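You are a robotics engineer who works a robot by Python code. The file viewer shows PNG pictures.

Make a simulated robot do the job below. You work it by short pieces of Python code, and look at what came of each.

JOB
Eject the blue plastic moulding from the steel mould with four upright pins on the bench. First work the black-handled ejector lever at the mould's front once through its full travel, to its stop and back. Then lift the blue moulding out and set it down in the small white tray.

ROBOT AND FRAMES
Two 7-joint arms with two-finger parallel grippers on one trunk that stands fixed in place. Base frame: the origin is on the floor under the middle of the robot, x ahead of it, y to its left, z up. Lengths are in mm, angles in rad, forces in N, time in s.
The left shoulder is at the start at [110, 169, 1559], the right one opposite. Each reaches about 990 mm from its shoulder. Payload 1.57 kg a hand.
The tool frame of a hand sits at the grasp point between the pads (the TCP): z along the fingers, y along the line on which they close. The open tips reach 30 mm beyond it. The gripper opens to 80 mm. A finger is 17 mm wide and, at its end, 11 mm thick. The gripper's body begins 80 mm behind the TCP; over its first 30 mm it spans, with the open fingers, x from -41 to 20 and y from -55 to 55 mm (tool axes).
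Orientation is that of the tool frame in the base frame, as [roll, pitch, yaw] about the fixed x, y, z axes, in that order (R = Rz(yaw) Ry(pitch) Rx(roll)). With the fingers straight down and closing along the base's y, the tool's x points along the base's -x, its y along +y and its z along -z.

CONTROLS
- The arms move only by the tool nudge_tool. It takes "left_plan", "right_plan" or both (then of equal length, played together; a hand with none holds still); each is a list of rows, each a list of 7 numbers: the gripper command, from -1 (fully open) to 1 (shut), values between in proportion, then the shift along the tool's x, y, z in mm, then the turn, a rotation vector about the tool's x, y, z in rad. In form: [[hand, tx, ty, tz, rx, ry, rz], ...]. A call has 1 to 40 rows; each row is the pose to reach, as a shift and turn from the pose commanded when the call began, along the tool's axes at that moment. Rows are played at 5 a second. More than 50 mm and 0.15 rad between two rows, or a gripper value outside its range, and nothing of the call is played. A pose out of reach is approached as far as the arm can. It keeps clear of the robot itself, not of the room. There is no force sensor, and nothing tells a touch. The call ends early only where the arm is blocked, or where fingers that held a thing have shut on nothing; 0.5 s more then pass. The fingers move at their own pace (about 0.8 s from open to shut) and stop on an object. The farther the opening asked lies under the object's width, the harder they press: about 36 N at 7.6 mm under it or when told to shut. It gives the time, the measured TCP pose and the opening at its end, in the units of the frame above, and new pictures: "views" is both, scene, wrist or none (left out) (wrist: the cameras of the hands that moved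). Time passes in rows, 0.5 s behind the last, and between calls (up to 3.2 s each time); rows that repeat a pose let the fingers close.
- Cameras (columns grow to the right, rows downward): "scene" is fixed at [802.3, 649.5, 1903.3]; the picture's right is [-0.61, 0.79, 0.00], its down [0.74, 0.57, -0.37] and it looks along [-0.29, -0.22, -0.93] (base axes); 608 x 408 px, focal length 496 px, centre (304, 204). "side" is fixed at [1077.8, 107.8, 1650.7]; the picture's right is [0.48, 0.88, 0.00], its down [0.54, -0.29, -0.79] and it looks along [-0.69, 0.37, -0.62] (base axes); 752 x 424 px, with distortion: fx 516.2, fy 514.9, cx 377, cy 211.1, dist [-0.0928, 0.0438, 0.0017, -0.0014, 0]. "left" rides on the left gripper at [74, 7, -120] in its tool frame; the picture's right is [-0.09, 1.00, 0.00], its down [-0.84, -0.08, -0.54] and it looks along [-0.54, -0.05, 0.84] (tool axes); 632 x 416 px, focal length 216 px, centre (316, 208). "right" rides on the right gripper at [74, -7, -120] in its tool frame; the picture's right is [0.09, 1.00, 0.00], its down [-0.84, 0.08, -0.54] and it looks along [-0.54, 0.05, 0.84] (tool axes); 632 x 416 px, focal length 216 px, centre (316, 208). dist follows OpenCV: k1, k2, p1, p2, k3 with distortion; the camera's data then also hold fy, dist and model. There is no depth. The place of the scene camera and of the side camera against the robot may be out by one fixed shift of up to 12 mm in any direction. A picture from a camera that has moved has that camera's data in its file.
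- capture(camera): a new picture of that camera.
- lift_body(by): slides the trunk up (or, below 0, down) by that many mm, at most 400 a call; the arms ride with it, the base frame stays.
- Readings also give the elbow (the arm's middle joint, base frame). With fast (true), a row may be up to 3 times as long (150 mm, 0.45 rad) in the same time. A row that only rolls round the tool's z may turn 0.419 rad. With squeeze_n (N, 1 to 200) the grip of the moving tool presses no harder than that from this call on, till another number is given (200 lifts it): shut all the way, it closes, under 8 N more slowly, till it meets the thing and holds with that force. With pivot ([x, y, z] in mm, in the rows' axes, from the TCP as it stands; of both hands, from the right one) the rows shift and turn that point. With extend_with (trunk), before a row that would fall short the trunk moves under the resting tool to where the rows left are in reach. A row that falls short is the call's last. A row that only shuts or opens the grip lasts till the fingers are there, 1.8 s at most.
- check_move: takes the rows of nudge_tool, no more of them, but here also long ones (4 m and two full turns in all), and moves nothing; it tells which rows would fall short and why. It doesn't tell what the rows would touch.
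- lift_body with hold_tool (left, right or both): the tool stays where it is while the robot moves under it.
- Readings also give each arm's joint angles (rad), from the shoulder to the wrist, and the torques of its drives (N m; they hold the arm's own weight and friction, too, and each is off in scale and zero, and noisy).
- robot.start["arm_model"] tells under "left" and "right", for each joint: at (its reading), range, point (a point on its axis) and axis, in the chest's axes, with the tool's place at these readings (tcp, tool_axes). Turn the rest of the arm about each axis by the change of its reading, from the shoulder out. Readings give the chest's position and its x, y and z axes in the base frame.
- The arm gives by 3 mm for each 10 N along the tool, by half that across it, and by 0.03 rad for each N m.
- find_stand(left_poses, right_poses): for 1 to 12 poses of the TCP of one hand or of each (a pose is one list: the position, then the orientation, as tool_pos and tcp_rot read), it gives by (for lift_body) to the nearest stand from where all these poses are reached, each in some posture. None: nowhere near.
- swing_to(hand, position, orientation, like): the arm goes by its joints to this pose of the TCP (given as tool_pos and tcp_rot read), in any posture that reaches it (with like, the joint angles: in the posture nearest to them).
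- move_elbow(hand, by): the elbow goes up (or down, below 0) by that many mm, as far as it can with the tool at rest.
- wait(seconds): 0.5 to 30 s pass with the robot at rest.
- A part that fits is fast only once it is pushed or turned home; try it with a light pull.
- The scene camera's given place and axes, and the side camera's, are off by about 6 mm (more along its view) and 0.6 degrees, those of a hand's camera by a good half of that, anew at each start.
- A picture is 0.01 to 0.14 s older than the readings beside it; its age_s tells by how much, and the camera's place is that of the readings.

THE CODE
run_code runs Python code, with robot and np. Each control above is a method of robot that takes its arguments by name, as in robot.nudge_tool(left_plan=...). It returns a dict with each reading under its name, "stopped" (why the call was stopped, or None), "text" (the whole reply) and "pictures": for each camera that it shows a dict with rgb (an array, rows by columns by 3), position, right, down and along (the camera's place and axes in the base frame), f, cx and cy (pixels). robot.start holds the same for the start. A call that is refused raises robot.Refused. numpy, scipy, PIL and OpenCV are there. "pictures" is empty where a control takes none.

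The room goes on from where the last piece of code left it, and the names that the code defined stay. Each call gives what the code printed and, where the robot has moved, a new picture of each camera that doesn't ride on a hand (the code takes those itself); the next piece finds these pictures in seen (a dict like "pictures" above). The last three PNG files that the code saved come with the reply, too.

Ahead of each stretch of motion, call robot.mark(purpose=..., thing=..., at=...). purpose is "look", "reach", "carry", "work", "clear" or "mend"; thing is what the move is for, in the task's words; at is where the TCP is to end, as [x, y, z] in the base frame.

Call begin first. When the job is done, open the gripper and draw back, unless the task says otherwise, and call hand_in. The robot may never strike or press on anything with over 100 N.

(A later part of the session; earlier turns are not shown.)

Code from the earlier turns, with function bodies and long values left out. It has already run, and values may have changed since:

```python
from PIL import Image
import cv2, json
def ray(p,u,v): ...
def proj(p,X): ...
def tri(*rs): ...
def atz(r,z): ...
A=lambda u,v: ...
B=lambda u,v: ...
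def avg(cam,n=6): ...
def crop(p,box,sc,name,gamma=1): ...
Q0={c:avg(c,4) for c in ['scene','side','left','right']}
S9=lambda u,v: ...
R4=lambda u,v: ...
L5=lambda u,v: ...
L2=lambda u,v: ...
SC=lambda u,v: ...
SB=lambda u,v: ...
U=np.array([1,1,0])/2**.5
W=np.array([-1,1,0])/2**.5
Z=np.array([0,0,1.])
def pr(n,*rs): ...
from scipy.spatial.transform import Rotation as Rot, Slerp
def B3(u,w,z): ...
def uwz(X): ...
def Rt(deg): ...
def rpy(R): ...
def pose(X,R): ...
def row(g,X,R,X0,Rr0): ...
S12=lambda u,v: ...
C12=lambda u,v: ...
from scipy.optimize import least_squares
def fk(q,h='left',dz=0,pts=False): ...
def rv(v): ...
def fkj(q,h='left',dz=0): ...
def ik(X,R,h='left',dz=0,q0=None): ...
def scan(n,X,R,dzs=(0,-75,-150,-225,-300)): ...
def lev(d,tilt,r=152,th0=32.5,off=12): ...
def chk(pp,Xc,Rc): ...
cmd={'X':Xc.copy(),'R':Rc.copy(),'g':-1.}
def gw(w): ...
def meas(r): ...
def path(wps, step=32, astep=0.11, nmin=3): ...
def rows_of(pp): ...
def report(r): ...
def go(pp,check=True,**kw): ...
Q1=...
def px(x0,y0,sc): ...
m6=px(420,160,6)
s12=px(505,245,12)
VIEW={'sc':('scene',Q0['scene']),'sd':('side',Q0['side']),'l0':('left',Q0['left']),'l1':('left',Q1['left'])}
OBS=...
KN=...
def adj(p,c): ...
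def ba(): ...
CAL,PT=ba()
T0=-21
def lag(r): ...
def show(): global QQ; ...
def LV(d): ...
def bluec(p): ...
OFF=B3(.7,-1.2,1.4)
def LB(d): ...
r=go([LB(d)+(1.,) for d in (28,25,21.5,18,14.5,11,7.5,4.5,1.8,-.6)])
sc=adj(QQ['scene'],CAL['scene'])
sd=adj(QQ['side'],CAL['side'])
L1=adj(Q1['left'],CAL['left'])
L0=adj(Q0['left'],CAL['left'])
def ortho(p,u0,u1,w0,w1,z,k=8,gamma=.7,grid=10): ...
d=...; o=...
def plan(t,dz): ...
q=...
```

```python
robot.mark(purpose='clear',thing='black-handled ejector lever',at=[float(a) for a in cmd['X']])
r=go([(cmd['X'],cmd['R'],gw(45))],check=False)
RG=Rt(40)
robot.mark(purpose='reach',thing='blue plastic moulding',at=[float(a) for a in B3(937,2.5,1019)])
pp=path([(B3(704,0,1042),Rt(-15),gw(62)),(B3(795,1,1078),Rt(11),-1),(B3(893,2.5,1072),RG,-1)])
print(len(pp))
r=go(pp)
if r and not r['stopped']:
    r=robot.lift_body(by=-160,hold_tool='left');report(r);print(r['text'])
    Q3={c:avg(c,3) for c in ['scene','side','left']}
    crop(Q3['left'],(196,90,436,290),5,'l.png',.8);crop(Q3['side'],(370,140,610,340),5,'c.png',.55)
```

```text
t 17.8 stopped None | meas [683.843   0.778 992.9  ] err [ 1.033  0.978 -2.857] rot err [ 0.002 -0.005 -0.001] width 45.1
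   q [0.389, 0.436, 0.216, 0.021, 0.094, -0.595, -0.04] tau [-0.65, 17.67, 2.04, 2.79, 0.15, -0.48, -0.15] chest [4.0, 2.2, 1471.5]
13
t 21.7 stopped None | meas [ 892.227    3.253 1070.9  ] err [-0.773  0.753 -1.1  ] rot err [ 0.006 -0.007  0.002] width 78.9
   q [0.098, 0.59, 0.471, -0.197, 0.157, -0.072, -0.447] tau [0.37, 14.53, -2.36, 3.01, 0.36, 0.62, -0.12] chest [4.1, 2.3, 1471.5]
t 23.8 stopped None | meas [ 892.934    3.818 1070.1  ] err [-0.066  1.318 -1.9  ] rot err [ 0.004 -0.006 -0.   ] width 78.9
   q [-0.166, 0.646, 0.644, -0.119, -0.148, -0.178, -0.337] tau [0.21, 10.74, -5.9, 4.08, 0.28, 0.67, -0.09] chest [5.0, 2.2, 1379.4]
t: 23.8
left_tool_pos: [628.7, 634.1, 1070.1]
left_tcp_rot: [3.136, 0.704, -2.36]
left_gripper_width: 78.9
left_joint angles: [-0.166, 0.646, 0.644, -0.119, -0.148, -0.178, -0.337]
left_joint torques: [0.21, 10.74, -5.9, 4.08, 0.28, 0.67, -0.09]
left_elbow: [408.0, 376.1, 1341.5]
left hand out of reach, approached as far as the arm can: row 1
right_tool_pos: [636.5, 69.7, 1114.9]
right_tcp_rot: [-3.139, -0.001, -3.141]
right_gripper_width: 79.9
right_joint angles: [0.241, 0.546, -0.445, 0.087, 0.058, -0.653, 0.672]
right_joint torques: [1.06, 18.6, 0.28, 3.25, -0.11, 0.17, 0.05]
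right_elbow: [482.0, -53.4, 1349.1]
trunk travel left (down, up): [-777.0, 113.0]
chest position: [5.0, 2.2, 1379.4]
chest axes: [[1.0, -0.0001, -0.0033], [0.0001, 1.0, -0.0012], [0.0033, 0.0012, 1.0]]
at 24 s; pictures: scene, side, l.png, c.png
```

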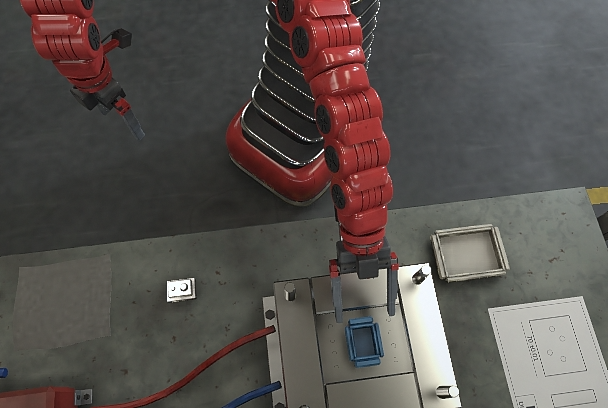

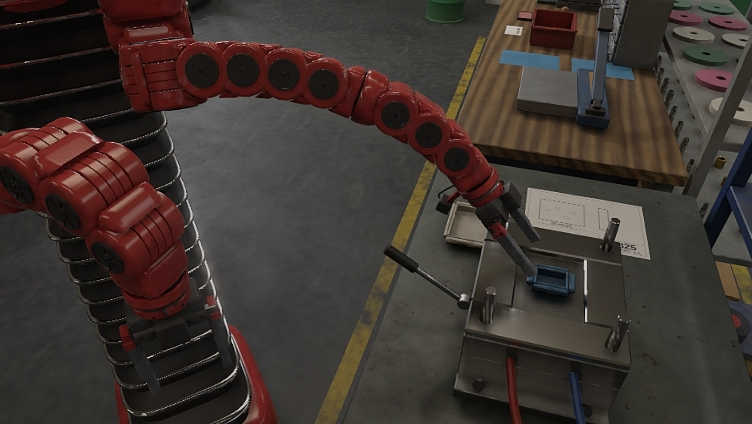

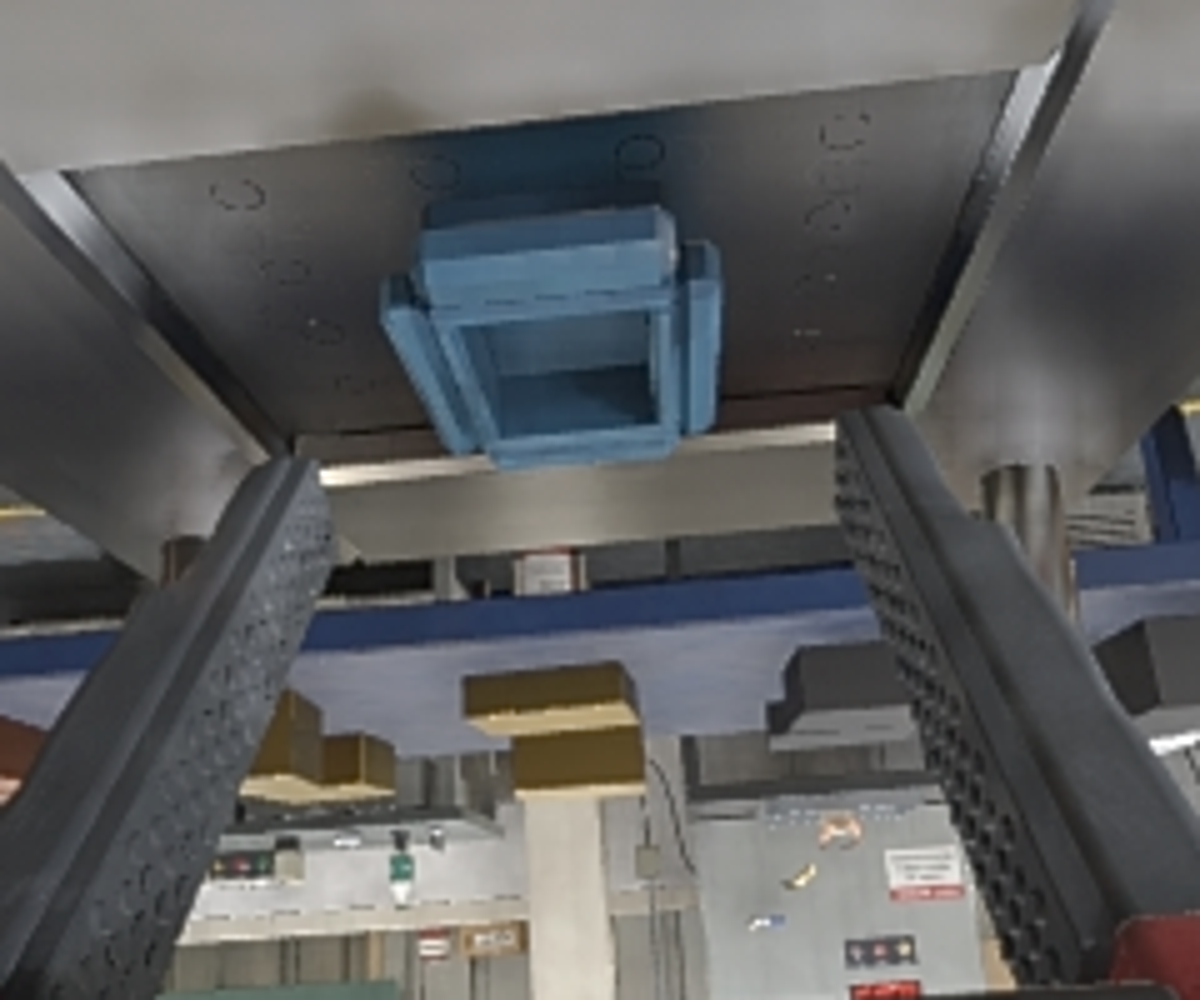

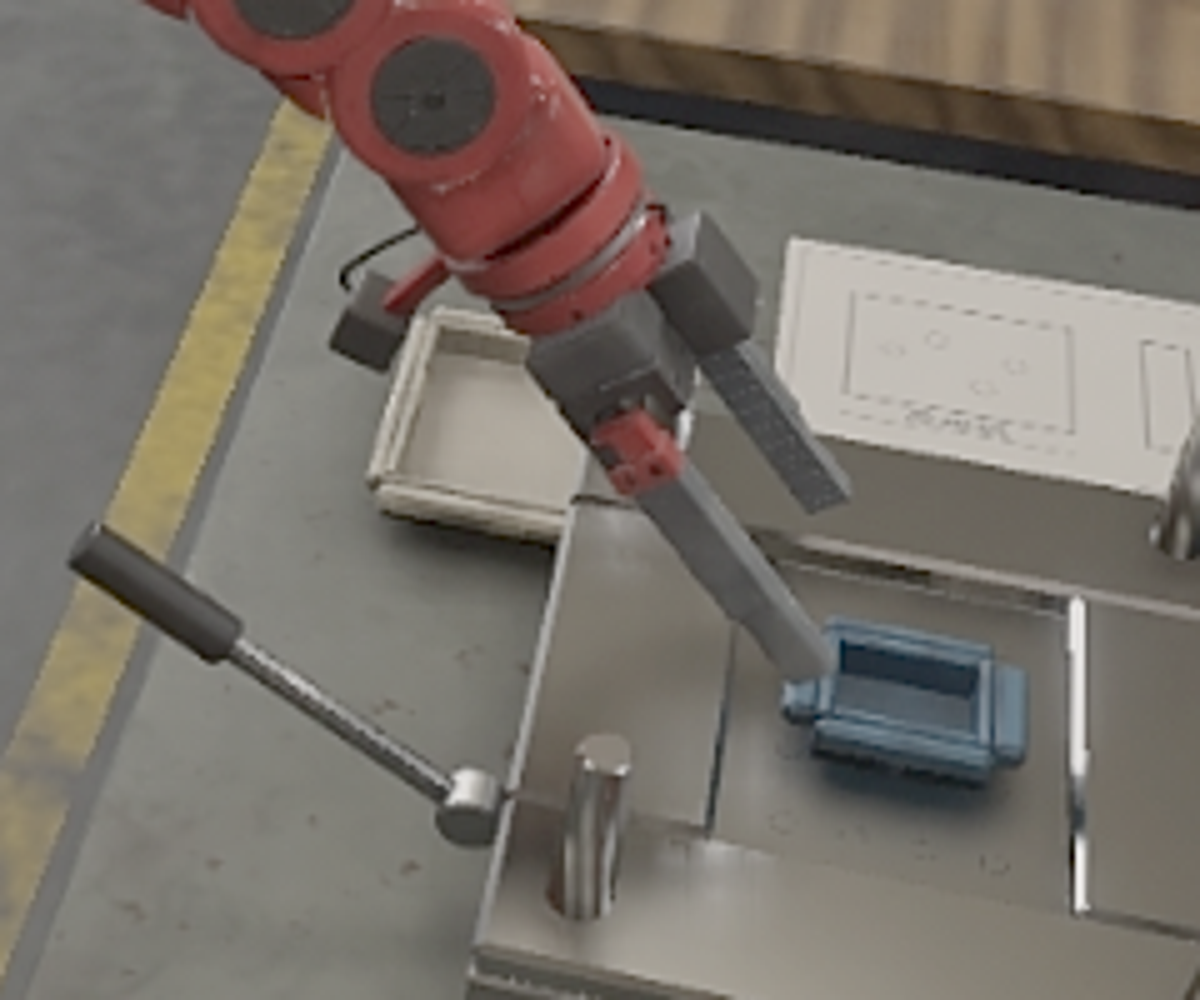

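```python
n5=px(196,90,5);t5=px(370,140,5)
X3,R3=meas(r)
VIEW['l3']=('left',Q3['left'])
OBS['iFR']['l3']=n5(459,325);OBS['iFL']['l3']=n5(652,310);OBS['iBL']['l3']=n5(657,423);OBS['iBR']['l3']=n5(501,437)
KN+= [('sd',X3+R3@[0,39.5,30],t5(830,505))]
print(proj(adj(Q3['side'],CAL['side']),KN[-1][1]),KN[-1][2])
CAL,PT=ba()
L3=adj(Q3['left'],CAL['left'])
Image.fromarray(np.hstack([ortho(L3,890,1010,-50,50,1006,6),ortho(adj(Q3['scene'],CAL['scene']),890,1010,-50,50,1006,6)])).save('a.png')
def atu(r_,u):
    o,d=r_;return uwz(o+d*(u-o@U)/(d@U))
print('pocket back bottom/top',atu(ray(L3,*n5(800,393)),1009),atu(ray(L3,*n5(800,441)),1011))
print('part front bottom',atu(ray(L3,*n5(540,193)),920.5),'tab low',atu(ray(L3,*n5(540,217)),908),'inner floor',atu(ray(L3,*n5(580,370)),974))
for t in (40,43,46):
    b=[B3(937,2,1018),B3(937,2,1075),B3(922,120,1080),B3(880,230,1050),B3(805,275,980),B3(770,278,925),B3(770,278,884)]
    print(t,chk([(X,Rt(t)) for X in b],cmd['X'],cmd['R']))
    q=r['left_joint angles']
    for X in b:
        q,e,m=ik(X,Rt(t),dz=-94,q0=q);print('   ',uwz(X).round(),q,round(e,1),round(m,2))
```

```text
[535.774 240.608] (535.5, 240.5)
[[-12.804   2.056  -1.536  -0.002   0.006   0.   ]
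 [  2.668   0.975  -3.616  -0.005  -0.006  -0.006]
 [  3.274  -0.101   1.051  -0.001   0.      0.001]] rms 0.5991588808607368 2.5935251586271795
hub [805.6   0.7 898. ]
end [649.1  -0.1 997.2]
hbase [705.9  -0.2 962.9]
FLc [823.  146.4 993.5]
FRc [ 822.6 -145.7  995.4]
pinFL [ 848.6  120.7 1064.2]
pinFR [ 849.9 -118.6 1064.6]
pinBL [1048.1  119.6 1066.1]
tFR [732.  213.4 869.7]
tFL [731.1 342.2 870.7]
tBL [830.3 341.9 871.7]
tBR [830.4 214.  871.2]
pFR [903.1 294.9 845.7]
pFL [901.6 500.6 849.1]
pBL [1194.7  501.   850.9]
pBR [1194.5  292.3  851.7]
iFR [ 925.5  -18.  1010.2]
iFL [ 925.3   16.1 1011. ]
iBL [ 974.1   16.4 1009.6]
iBR [ 973.3  -18.1 1010. ]
pocket back bottom/top [1009.      53.159  988.132] [1011.      51.938 1000.367]
part front bottom [920.5    -1.942 988.59 ] tab low [ 908.      -1.044 1002.671] inner floor [974.     -0.04  994.973]
40 every row is in reach
    [ 937.    2. 1018.] [ 0.336  0.415  0.254  0.141  0.156 -0.382  0.009] 0.0 0.57
    [ 937.    2. 1075.] [ 0.242  0.433  0.332  0.167  0.198 -0.439 -0.021] 0.0 0.65
    [ 922.  120. 1080.] [ 0.44   0.402  0.361  0.22   0.403 -0.488 -0.154] 0.0 0.72
    [ 880.  230. 1050.] [ 0.686  0.357  0.353  0.26   0.588 -0.502 -0.256] 0.0 0.74
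    [805. 275. 980.] [ 0.854  0.259  0.354  0.335  0.753 -0.494 -0.208] 0.0 0.73
    [770. 278. 925.] [ 0.903  0.209  0.336  0.347  0.764 -0.457 -0.222] 0.0 0.67
    [770. 278. 884.] [ 0.912  0.205  0.299  0.308  0.727 -0.411 -0.328] 0.0 0.6
43 every row is in reach
    [ 937.    2. 1018.] [ 0.295  0.387  0.288  0.174  0.208 -0.387  0.033] 0.0 0.57
    [ 937.    2. 1075.] [ 0.243  0.402  0.339  0.209  0.24  -0.451  0.029] 0.0 0.66
    [ 922.  120. 1080.] [ 0.47   0.379  0.35   0.254  0.431 -0.49  -0.1  ] 0.0 0.72
    [ 880.  230. 1050.] [ 0.714  0.341  0.343  0.282  0.611 -0.494 -0.221] 0.0 0.73
    [805. 275. 980.] [ 0.878  0.249  0.345  0.346  0.761 -0.478 -0.197] 0.0 0.7
    [770. 278. 925.] [ 0.927  0.2    0.325  0.355  0.769 -0.439 -0.224] 0.0 0.64
    [770. 278. 884.] [ 0.936  0.197  0.289  0.314  0.739 -0.392 -0.34 ] 0.0 0.58
46 every row is in reach
    [ 937.    2. 1018.] [ 0.302  0.361  0.286  0.21   0.218 -0.392  0.079] 0.0 0.58
    [ 937.    2. 1075.] [ 0.262  0.378  0.331  0.244  0.253 -0.455  0.078] 0.0 0.67
    [ 922.  120. 1080.] [ 0.495  0.36   0.34   0.279  0.445 -0.485 -0.058] 0.0 0.71
    [ 880.  230. 1050.] [ 0.739  0.327  0.334  0.299  0.628 -0.482 -0.194] 0.0 0.71
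    [805. 275. 980.] [ 0.902  0.239  0.334  0.355  0.767 -0.46  -0.193] 0.0 0.68
    [770. 278. 925.] [ 0.949  0.192  0.314  0.36   0.773 -0.42  -0.233] 0.0 0.62
    [770. 278. 884.] [ 0.96   0.189  0.278  0.318  0.754 -0.373 -0.36 ] 0.0 0.55
at 24 s; pictures: scene, side, a.png
```

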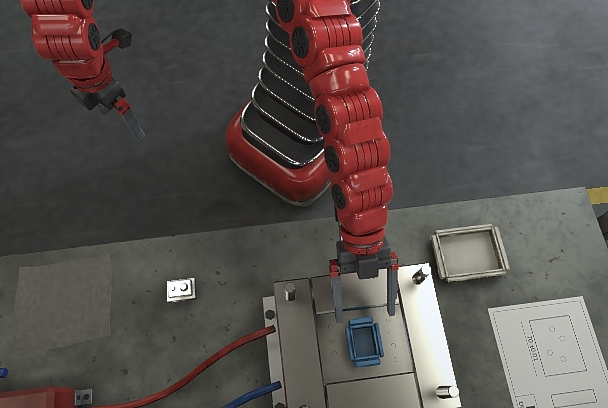

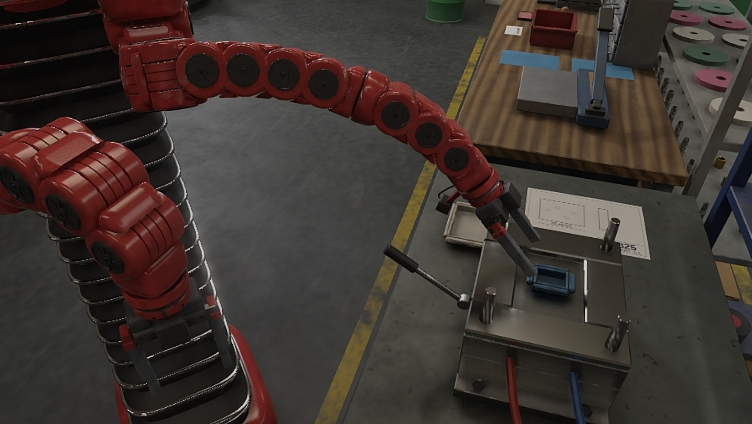

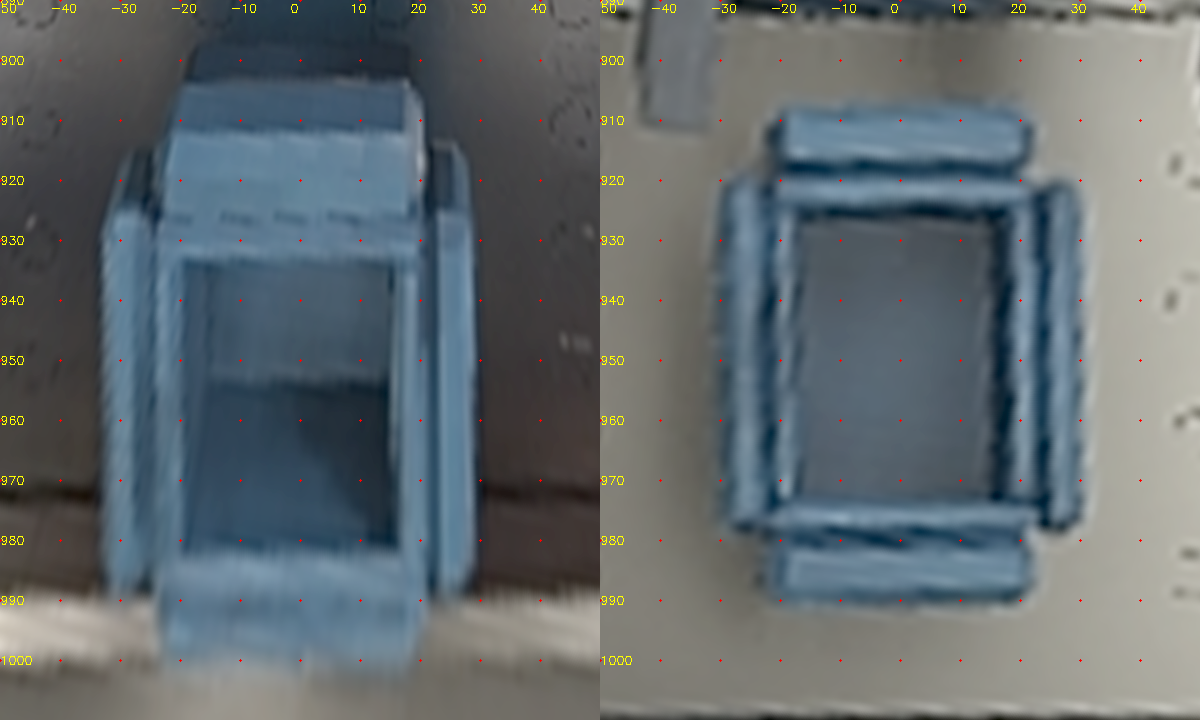

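```python
cmd['X']=cmd['X']+B3(-.3,.9,-1.5)
cmd['R']=Slerp([0,1],Rot.from_matrix([cmd['R'],R3]))(.9).as_matrix()
XG=B3(936,-.7,1021)
robot.mark(purpose='reach',thing='blue plastic moulding',at=[float(a) for a in XG])
r=go(path([(XG,RG,-1)],step=24))
if r:
    Q4={c:avg(c,3) for c in ['scene','side','left']}
    crop(Q4['left'],(196,90,436,290),5,'l.png',.8);crop(Q4['side'],(450,200,610,330),7,'c.png',.55);crop(Q4['scene'],(305,280,425,390),8,'a.png',.7)
```

```text
t 26.0 stopped None | meas [ 935.714    0.778 1021.5  ] err [-0.286  1.478  0.5  ] rot err [ 0.    -0.002  0.006] width 78.9
   q [0.143, 0.52, 0.389, -0.058, 0.161, -0.215, -0.225] tau [-0.57, 16.43, 0.77, 4.11, 0.18, 0.56, -0.17] chest [5.0, 1.0, 1377.5]
at 26 s; pictures: scene, side, l.png, c.png, a.png
```

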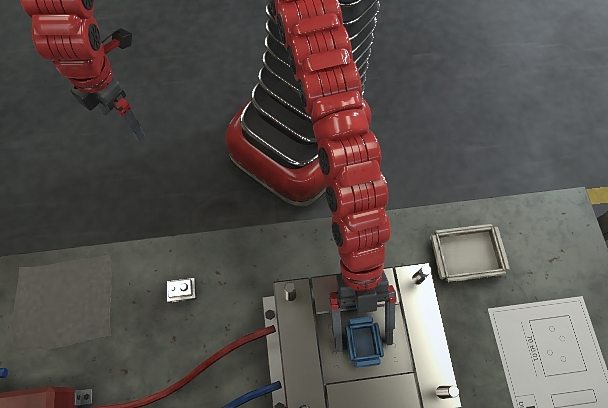

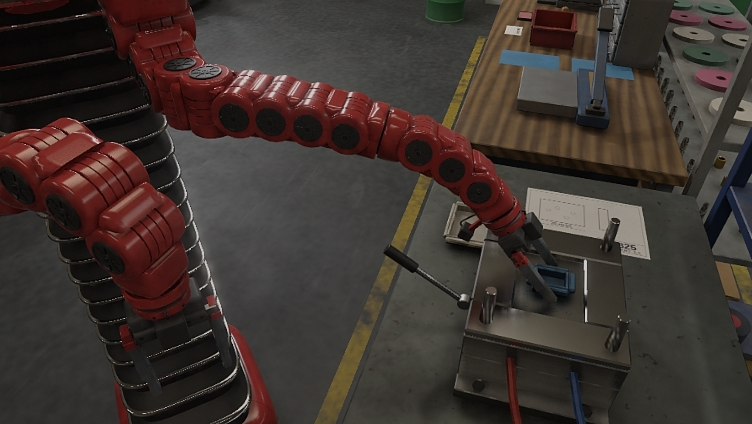

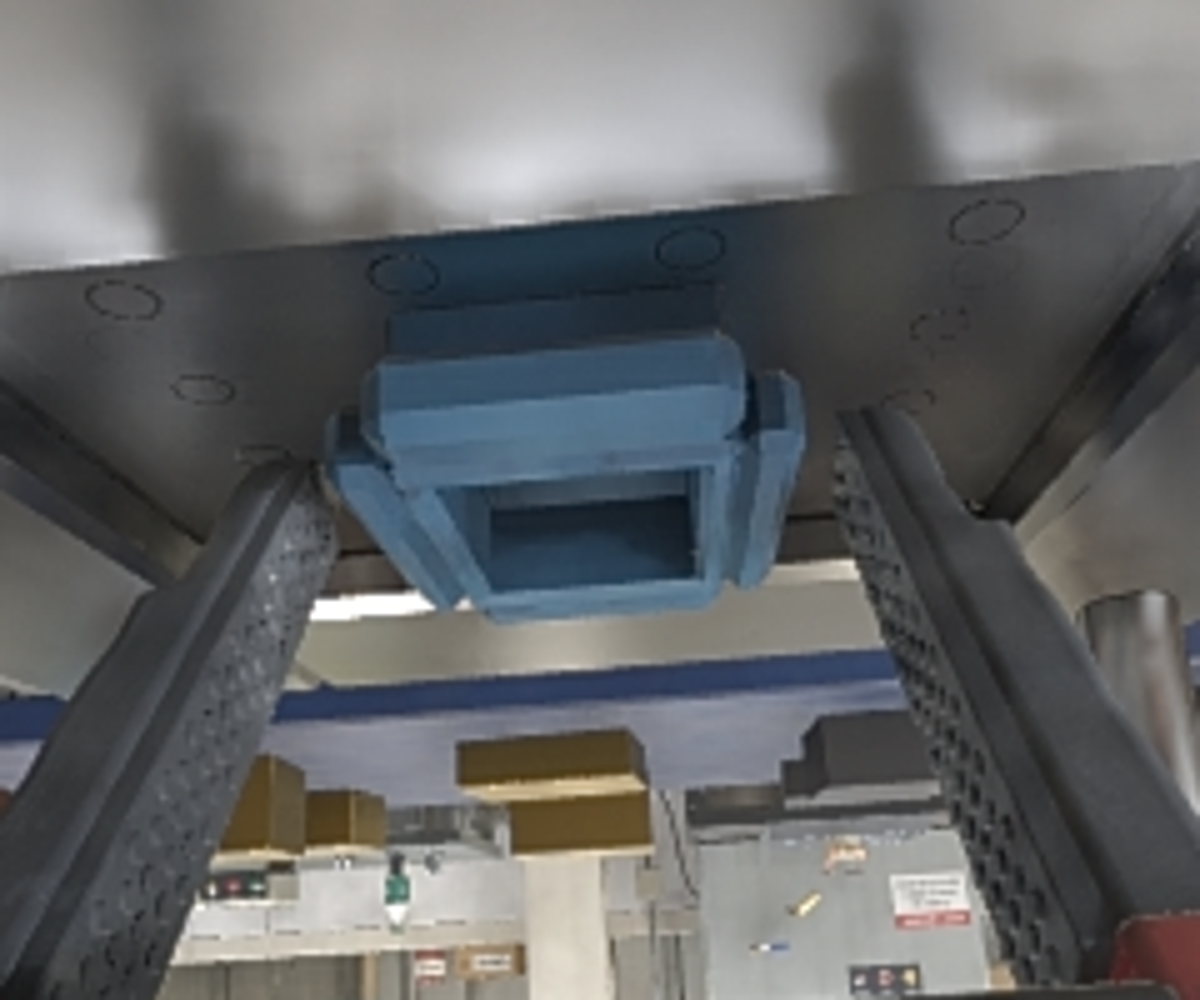

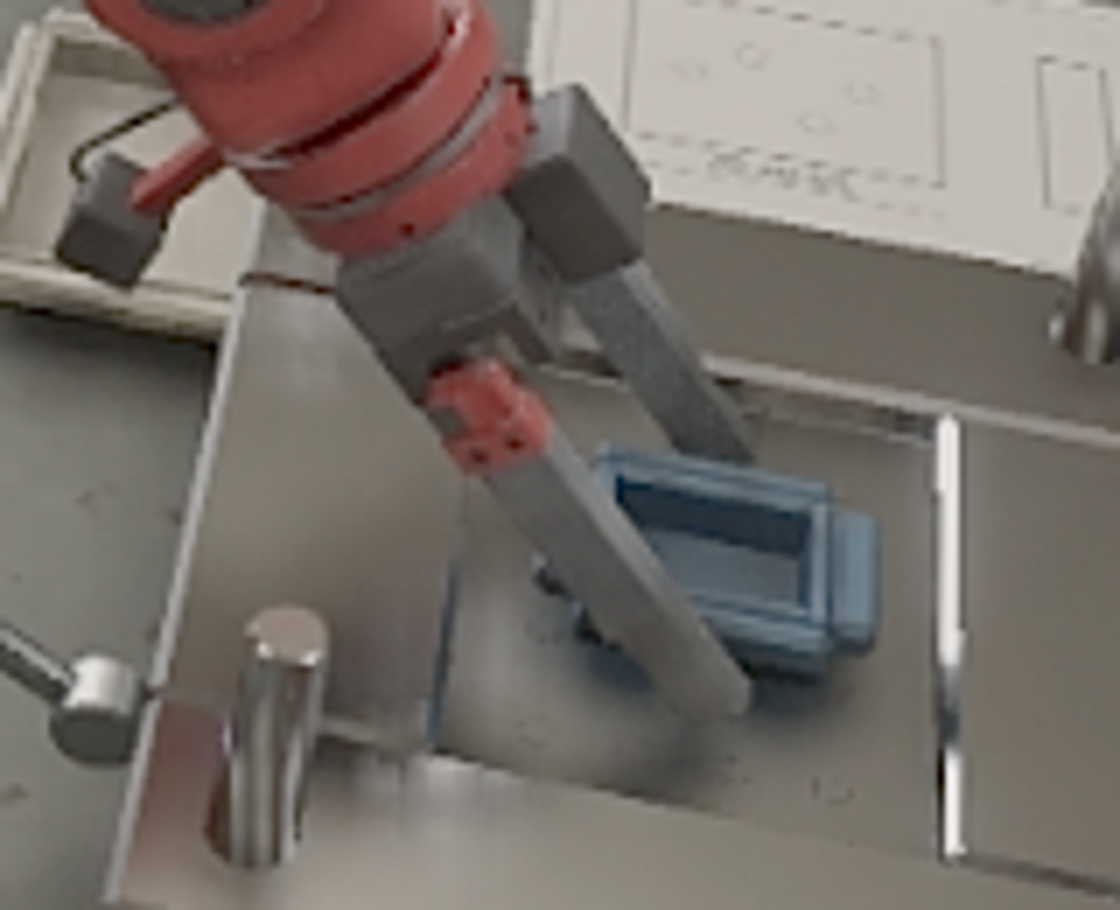

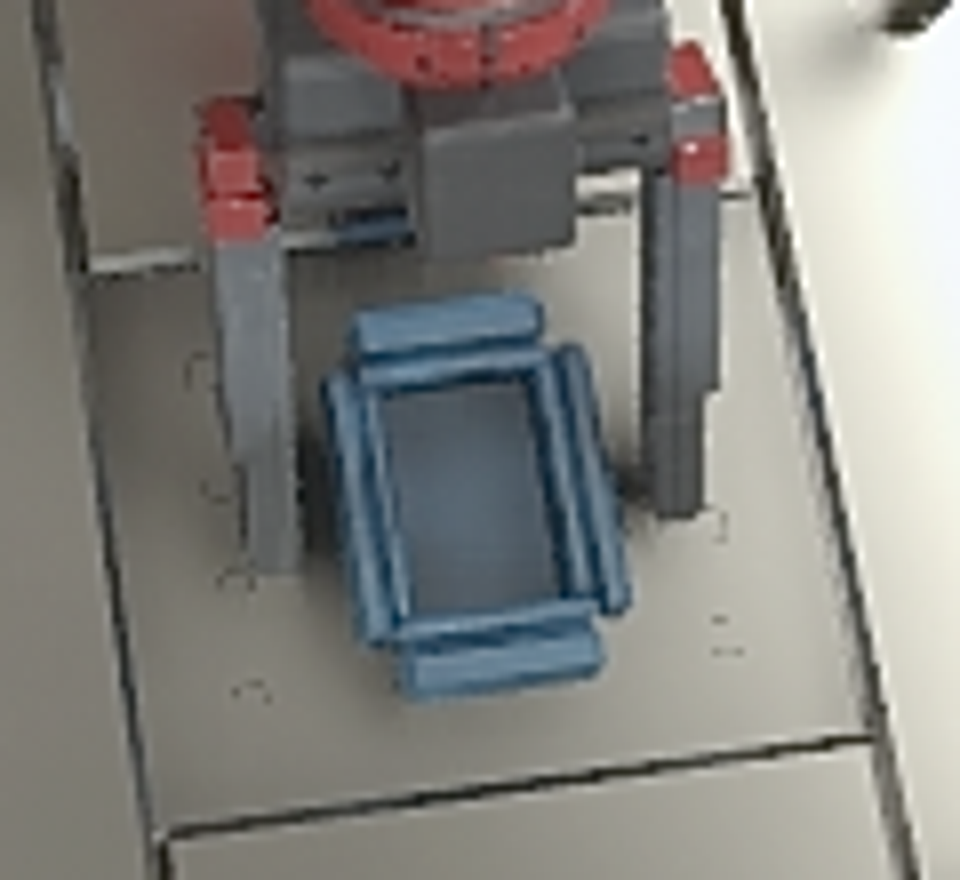

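```python
r=go([(XG,RG,1.)],check=False,squeeze_n=22)
Xg,Rg=meas(r);Q5={c:avg(c,2) for c in ['left','scene','side']}
if 50<r['left_gripper_width']<66:
    robot.mark(purpose='carry',thing='blue plastic moulding to the small white tray',at=[float(a) for a in B3(767,278,887)])
    r=go(path([(B3(935,0,1076),RG,1.)],step=18))
Q6={c:avg(c,3) for c in ['scene','side','left']}
crop(Q5['left'],(196,90,436,290),5,'a.png',.8);crop(Q6['left'],(196,90,436,290),5,'l.png',.8);crop(Q6['side'],(450,170,610,330),7,'c.png',.55)
```

```text
t 27.7 stopped None | meas [ 935.785    0.566 1022.   ] err [-0.215  1.266  1.   ] rot err [-0.003  0.     0.004] width 44.1
   q [0.148, 0.518, 0.387, -0.054, 0.161, -0.218, -0.22] tau [-0.07, 15.46, 0.2, 2.85, 0.16, -0.1, -0.08] chest [5.0, 0.8, 1377.5]
at 28 s; pictures: scene, side, a.png, l.png, c.png
```

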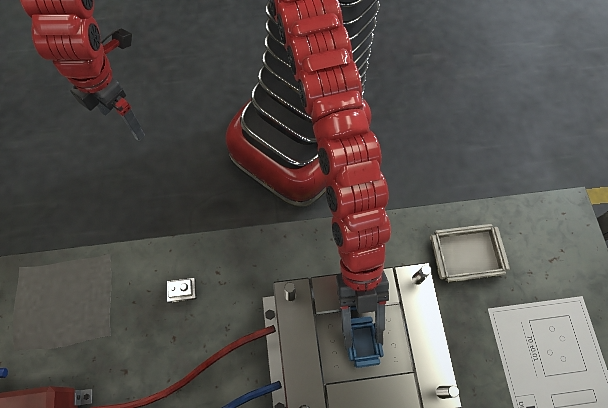

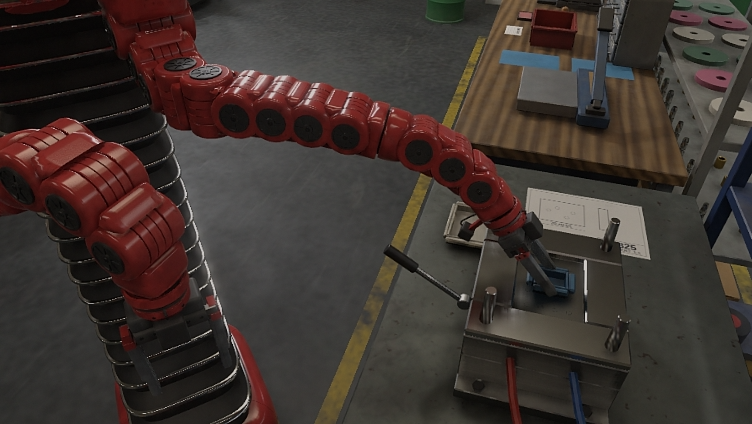

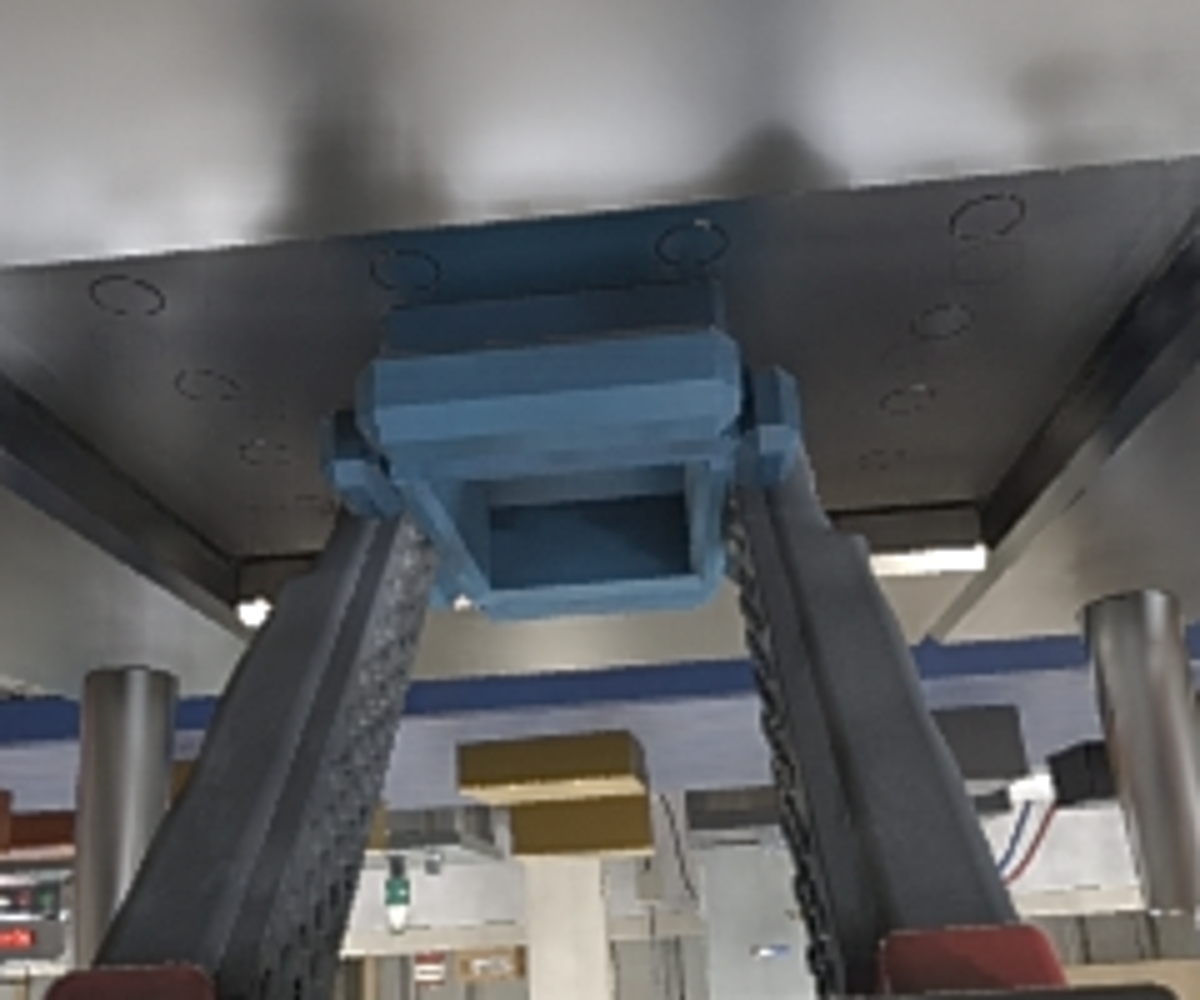

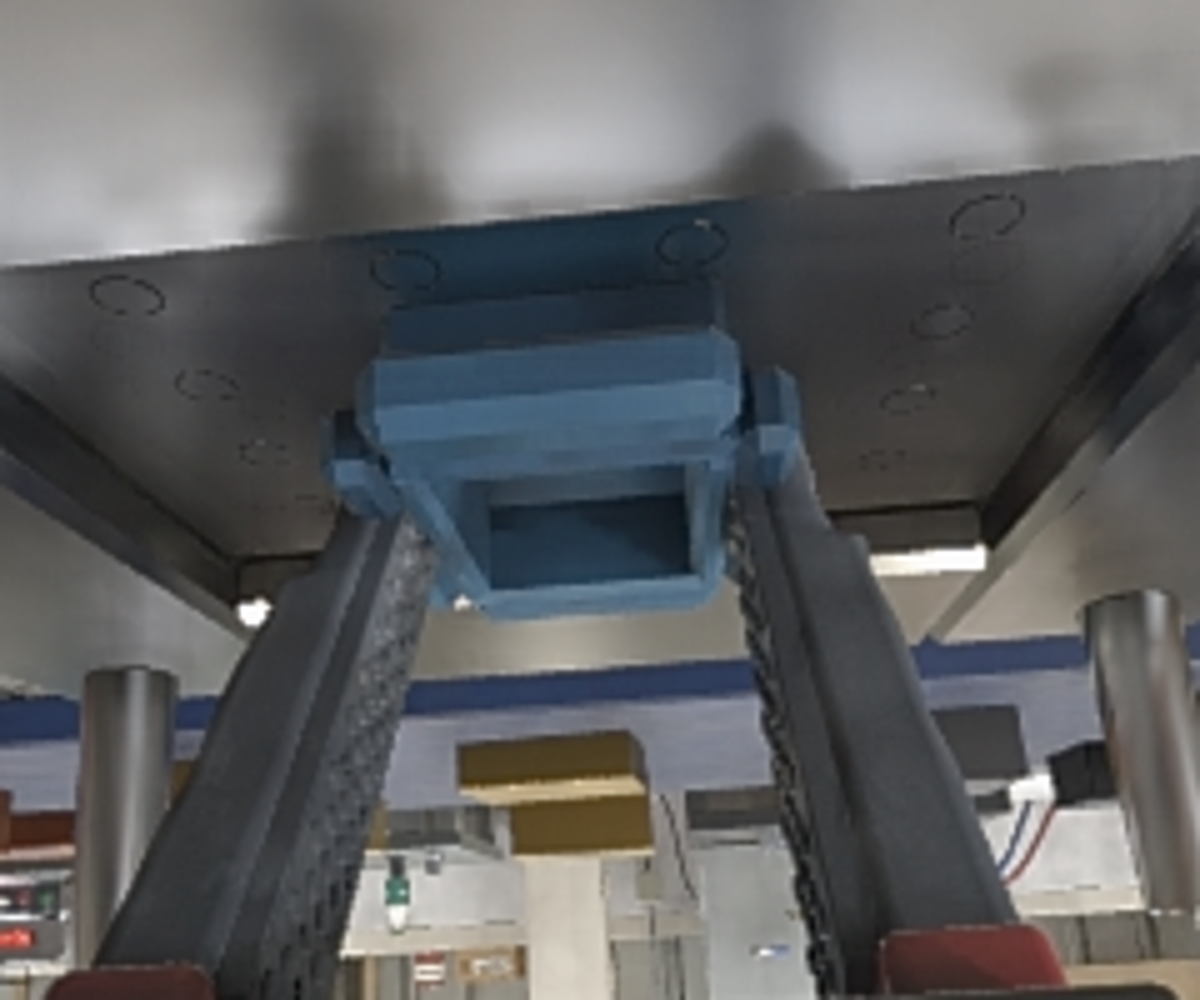

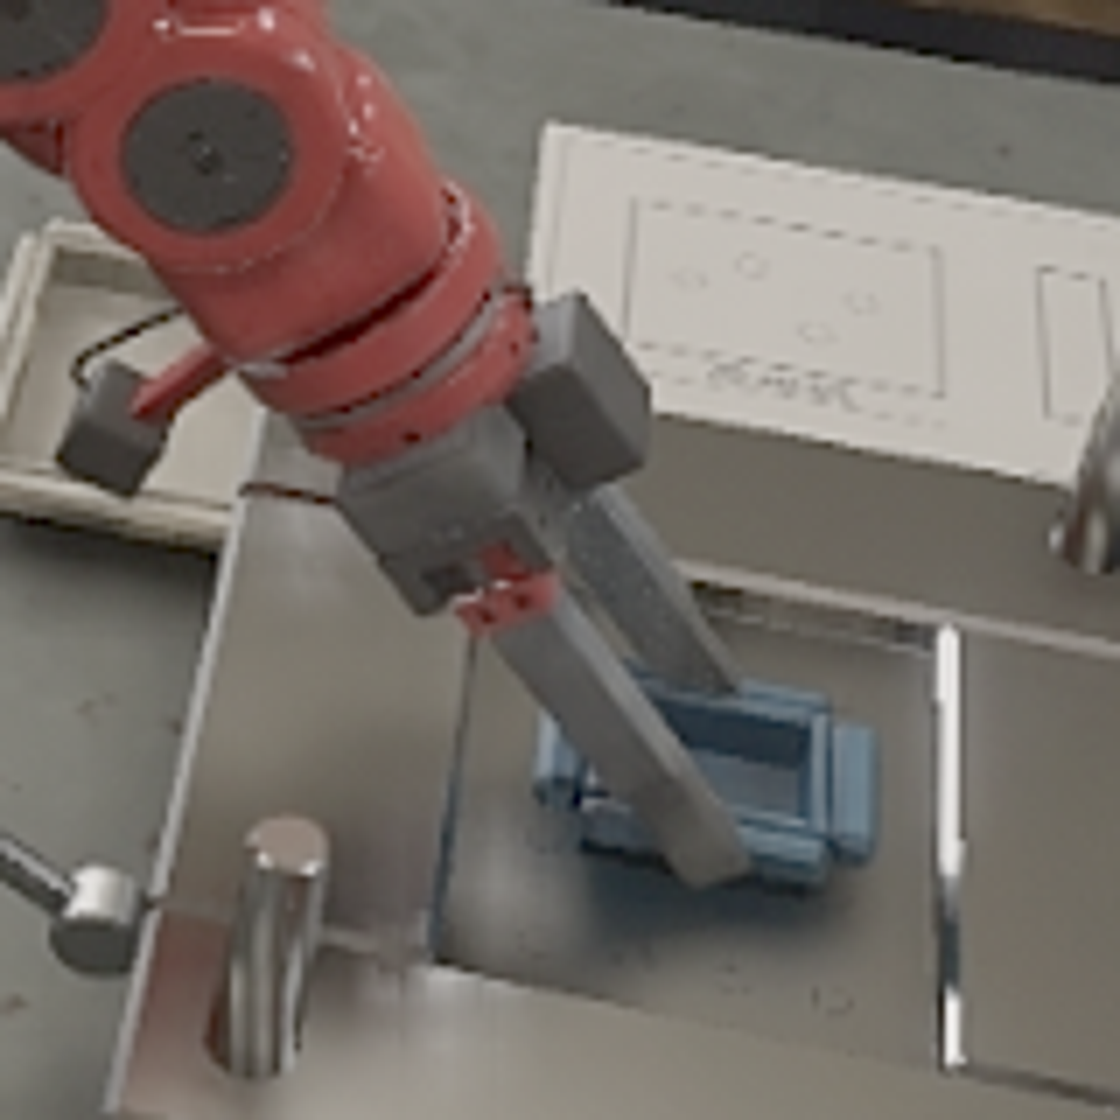

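```python
robot.mark(purpose='carry',thing='blue plastic moulding to the small white tray',at=[float(a) for a in B3(767.5,278,888)])
pp=path([(B3(935,0,1052),RG,1.),(B3(932,35,1082),RG,1.),(B3(920,135,1085),RG,1.),(B3(878,232,1050),RG,1.),(B3(803,272,980),RG,1.),(B3(767.5,277,922),RG,1.)],step=30)
print(len(pp));print(np.array([uwz(p[0]) for p in pp]).round())
r=go(pp)
Q7={c:avg(c,3) for c in ['scene','side','left']}
crop(Q7['left'],(196,70,436,270),5,'l.png',.9);crop(Q7['side'],(410,160,530,270),8,'c.png',.6);crop(Q7['scene'],(410,195,530,300),8,'a.png',.8)
```

```text
19
[[ 936.   -1. 1031.]
 [ 935.   -0. 1049.]
 [ 934.   14. 1072.]
 [ 932.   40. 1082.]
 [ 930.   66. 1084.]
 [ 927.   95. 1085.]
 [ 923.  123. 1085.]
 [ 916.  149. 1084.]
 [ 908.  175. 1078.]
 [ 898.  201. 1068.]
 [ 886.  223. 1056.]
 [ 870.  239. 1044.]
 [ 851.  252. 1029.]
 [ 831.  262. 1010.]
 [ 812.  269.  991.]
 [ 796.  274.  970.]
 [ 781.  277.  947.]
 [ 772.  277.  930.]
 [ 768.  277.  922.]]
t 32.9 stopped None | meas [766.504 275.63  920.2  ] err [-0.996 -1.37  -1.8  ] rot err [0.003 0.    0.001] width 43.8
   q [0.543, 0.597, 0.637, -0.248, 0.991, -0.155, -1.927] tau [-0.38, 12.06, -2.46, 2.43, 0.85, -0.25, -0.17] chest [2.3, 2.1, 1377.9]
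at 33 s; pictures: scene, side, l.png, c.png, a.png
```

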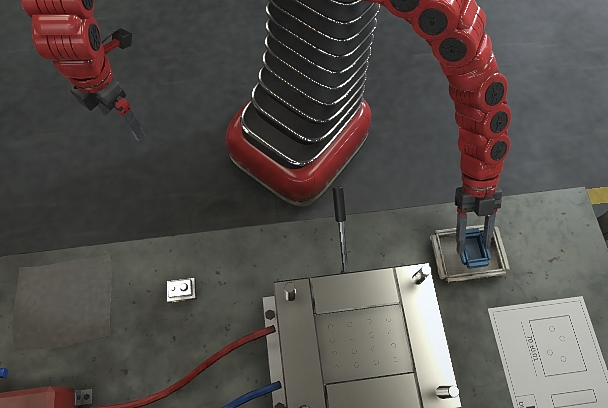

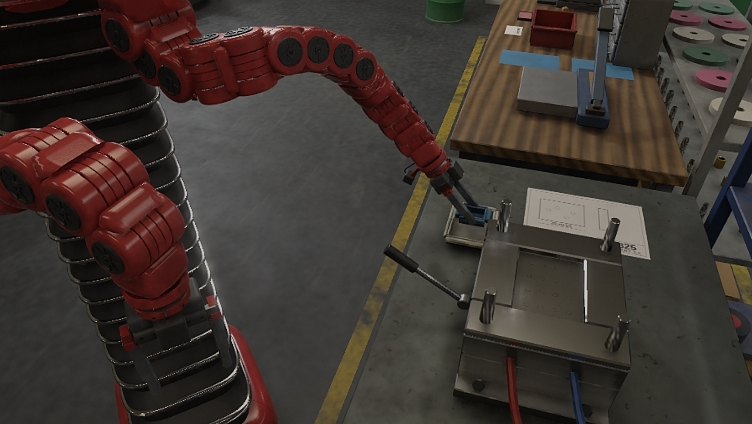

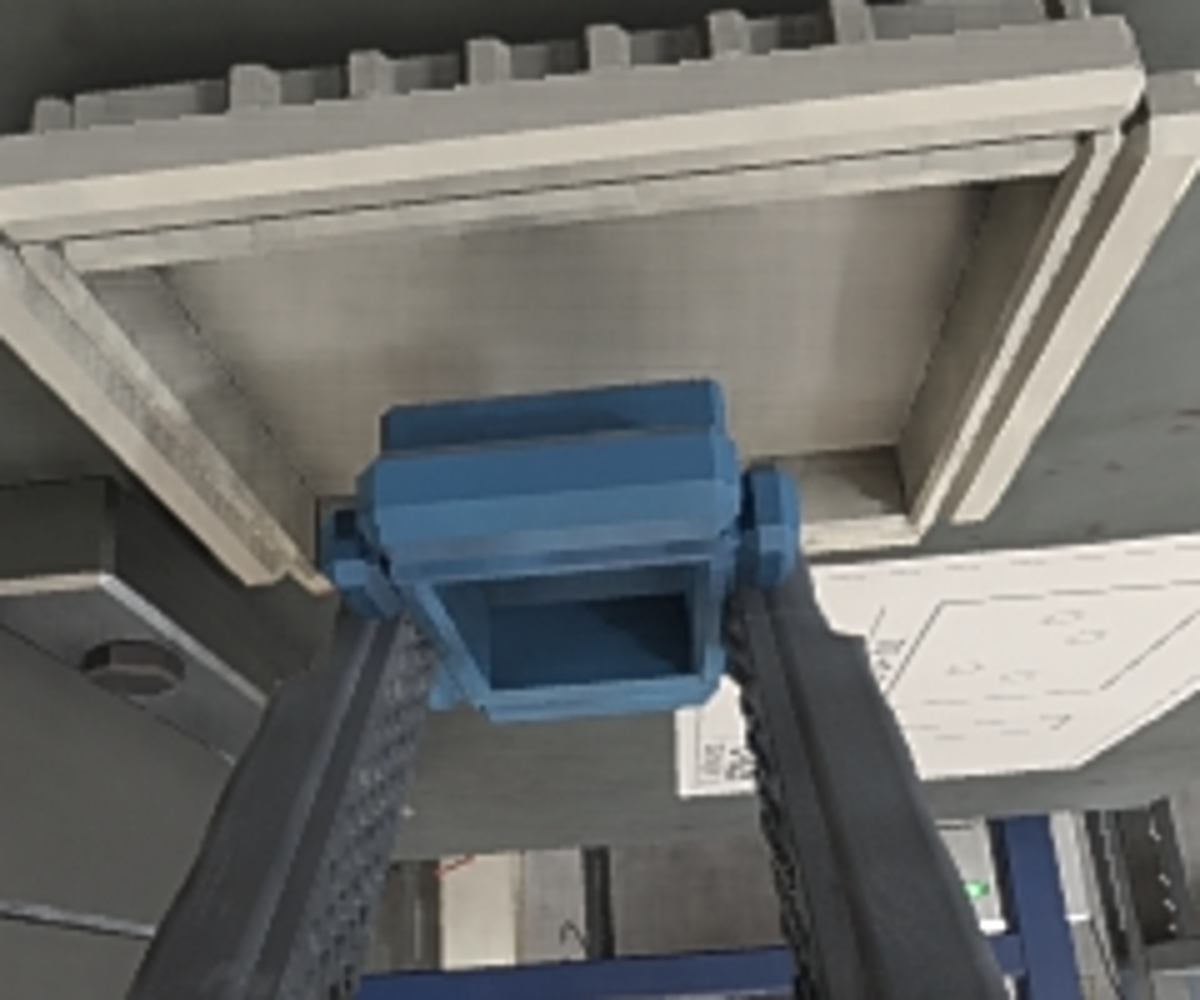

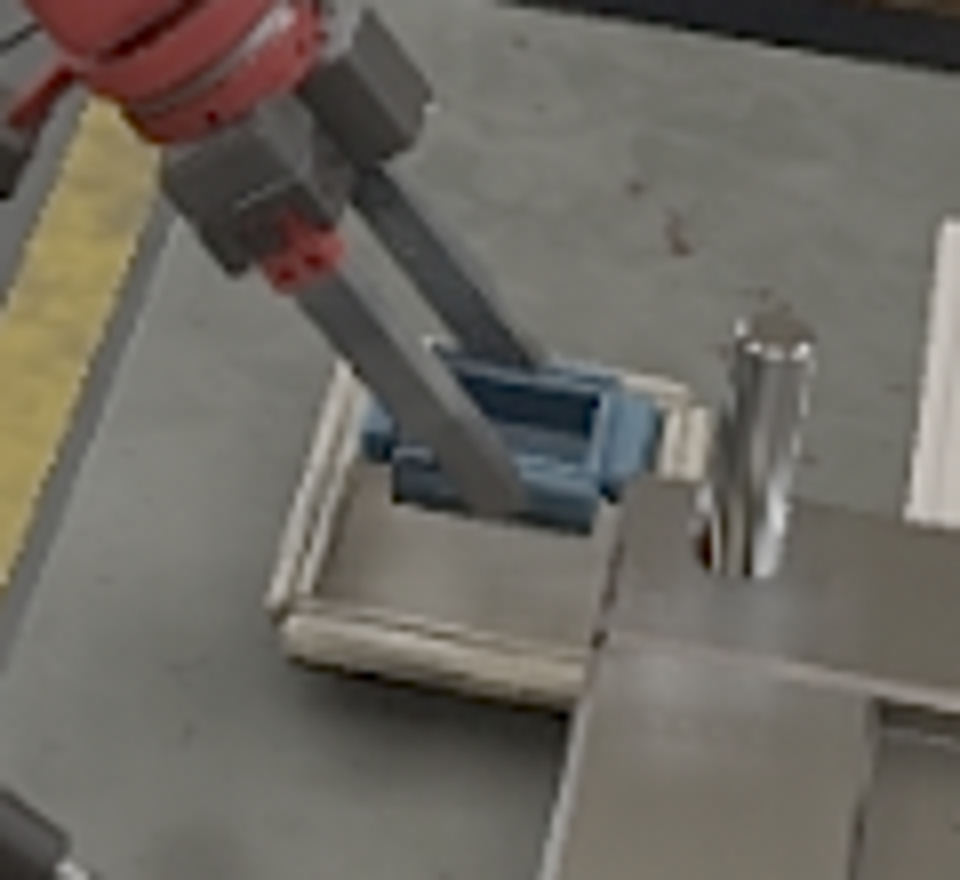

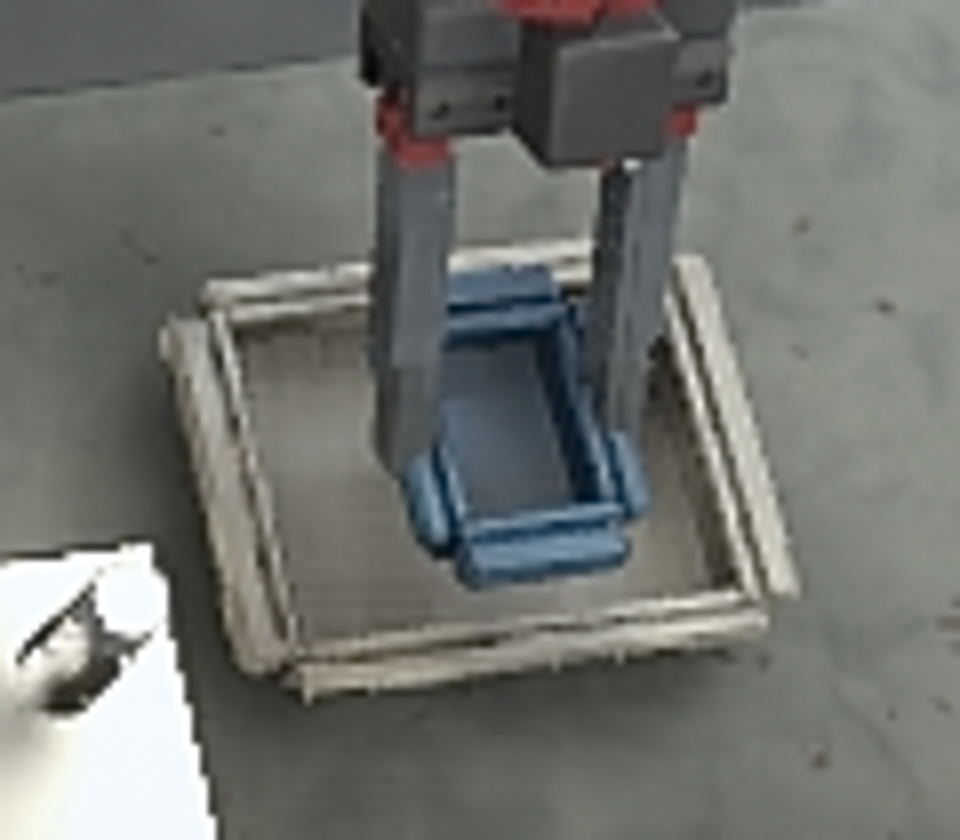

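```python
k5=px(196,70,5);L7=adj(Q7['left'],CAL['left'])
ob=[((-1,-1,0),k5(78,273)),((-1,1,0),k5(1060,174)),((1,1,0),k5(907,514)),((1,1,1),k5(897,446)),((1,-1,1),k5(318,497))]
def f(x):
    u,w,z,dp,a=x
    return np.concatenate([proj(L7,B3(u+i*a,w+j*59.5,z-k*dp))-uv for (i,j,k),uv in ob])
o=least_squares(f,[781,278,871,16,45]);print(o.x,o.fun)
sc=adj(Q7['scene'],CAL['scene']);a8=px(410,195,8)
print('part ends',uwz(atz(ray(sc,*a8(500,268)),907)),uwz(atz(ray(sc,*a8(545,578)),903)))
print('tray ends',uwz(atz(ray(sc,*a8(300,322)),871)),uwz(atz(ray(sc,*a8(520,615)),871)))
for z in (892,888,885): print(chk([(B3(768,278,z),RG)],cmd['X'],cmd['R']))
print(chk([(B3(768,278,888),RG),(B3(765,278,930),RG),(B3(745,285,1030),Rt(25))],cmd['X'],cmd['R']))
```

```text
[785.624 280.319 871.957  15.529  44.874] [ 0.231 -0.039  0.052 -0.101  0.075  0.211 -0.176 -0.113 -0.378  0.136]
part ends [740.336 281.368 907.   ] [823.127 273.422 903.   ]
tray ends [738.279 237.653 871.   ] [825.579 276.864 871.   ]
every row is in reach
every row is in reach
every row is in reach
left hand would fall short: row 3 (row 3: joint 2, 3, 4 at its end (1 is at the shoulder); short by 87.0 mm and 0.227 rad; another posture of the arm reaches the last pose; with extend_with the robot looks for a place from which the rows are in reach)
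at 33 s; pictures: scene, side
```

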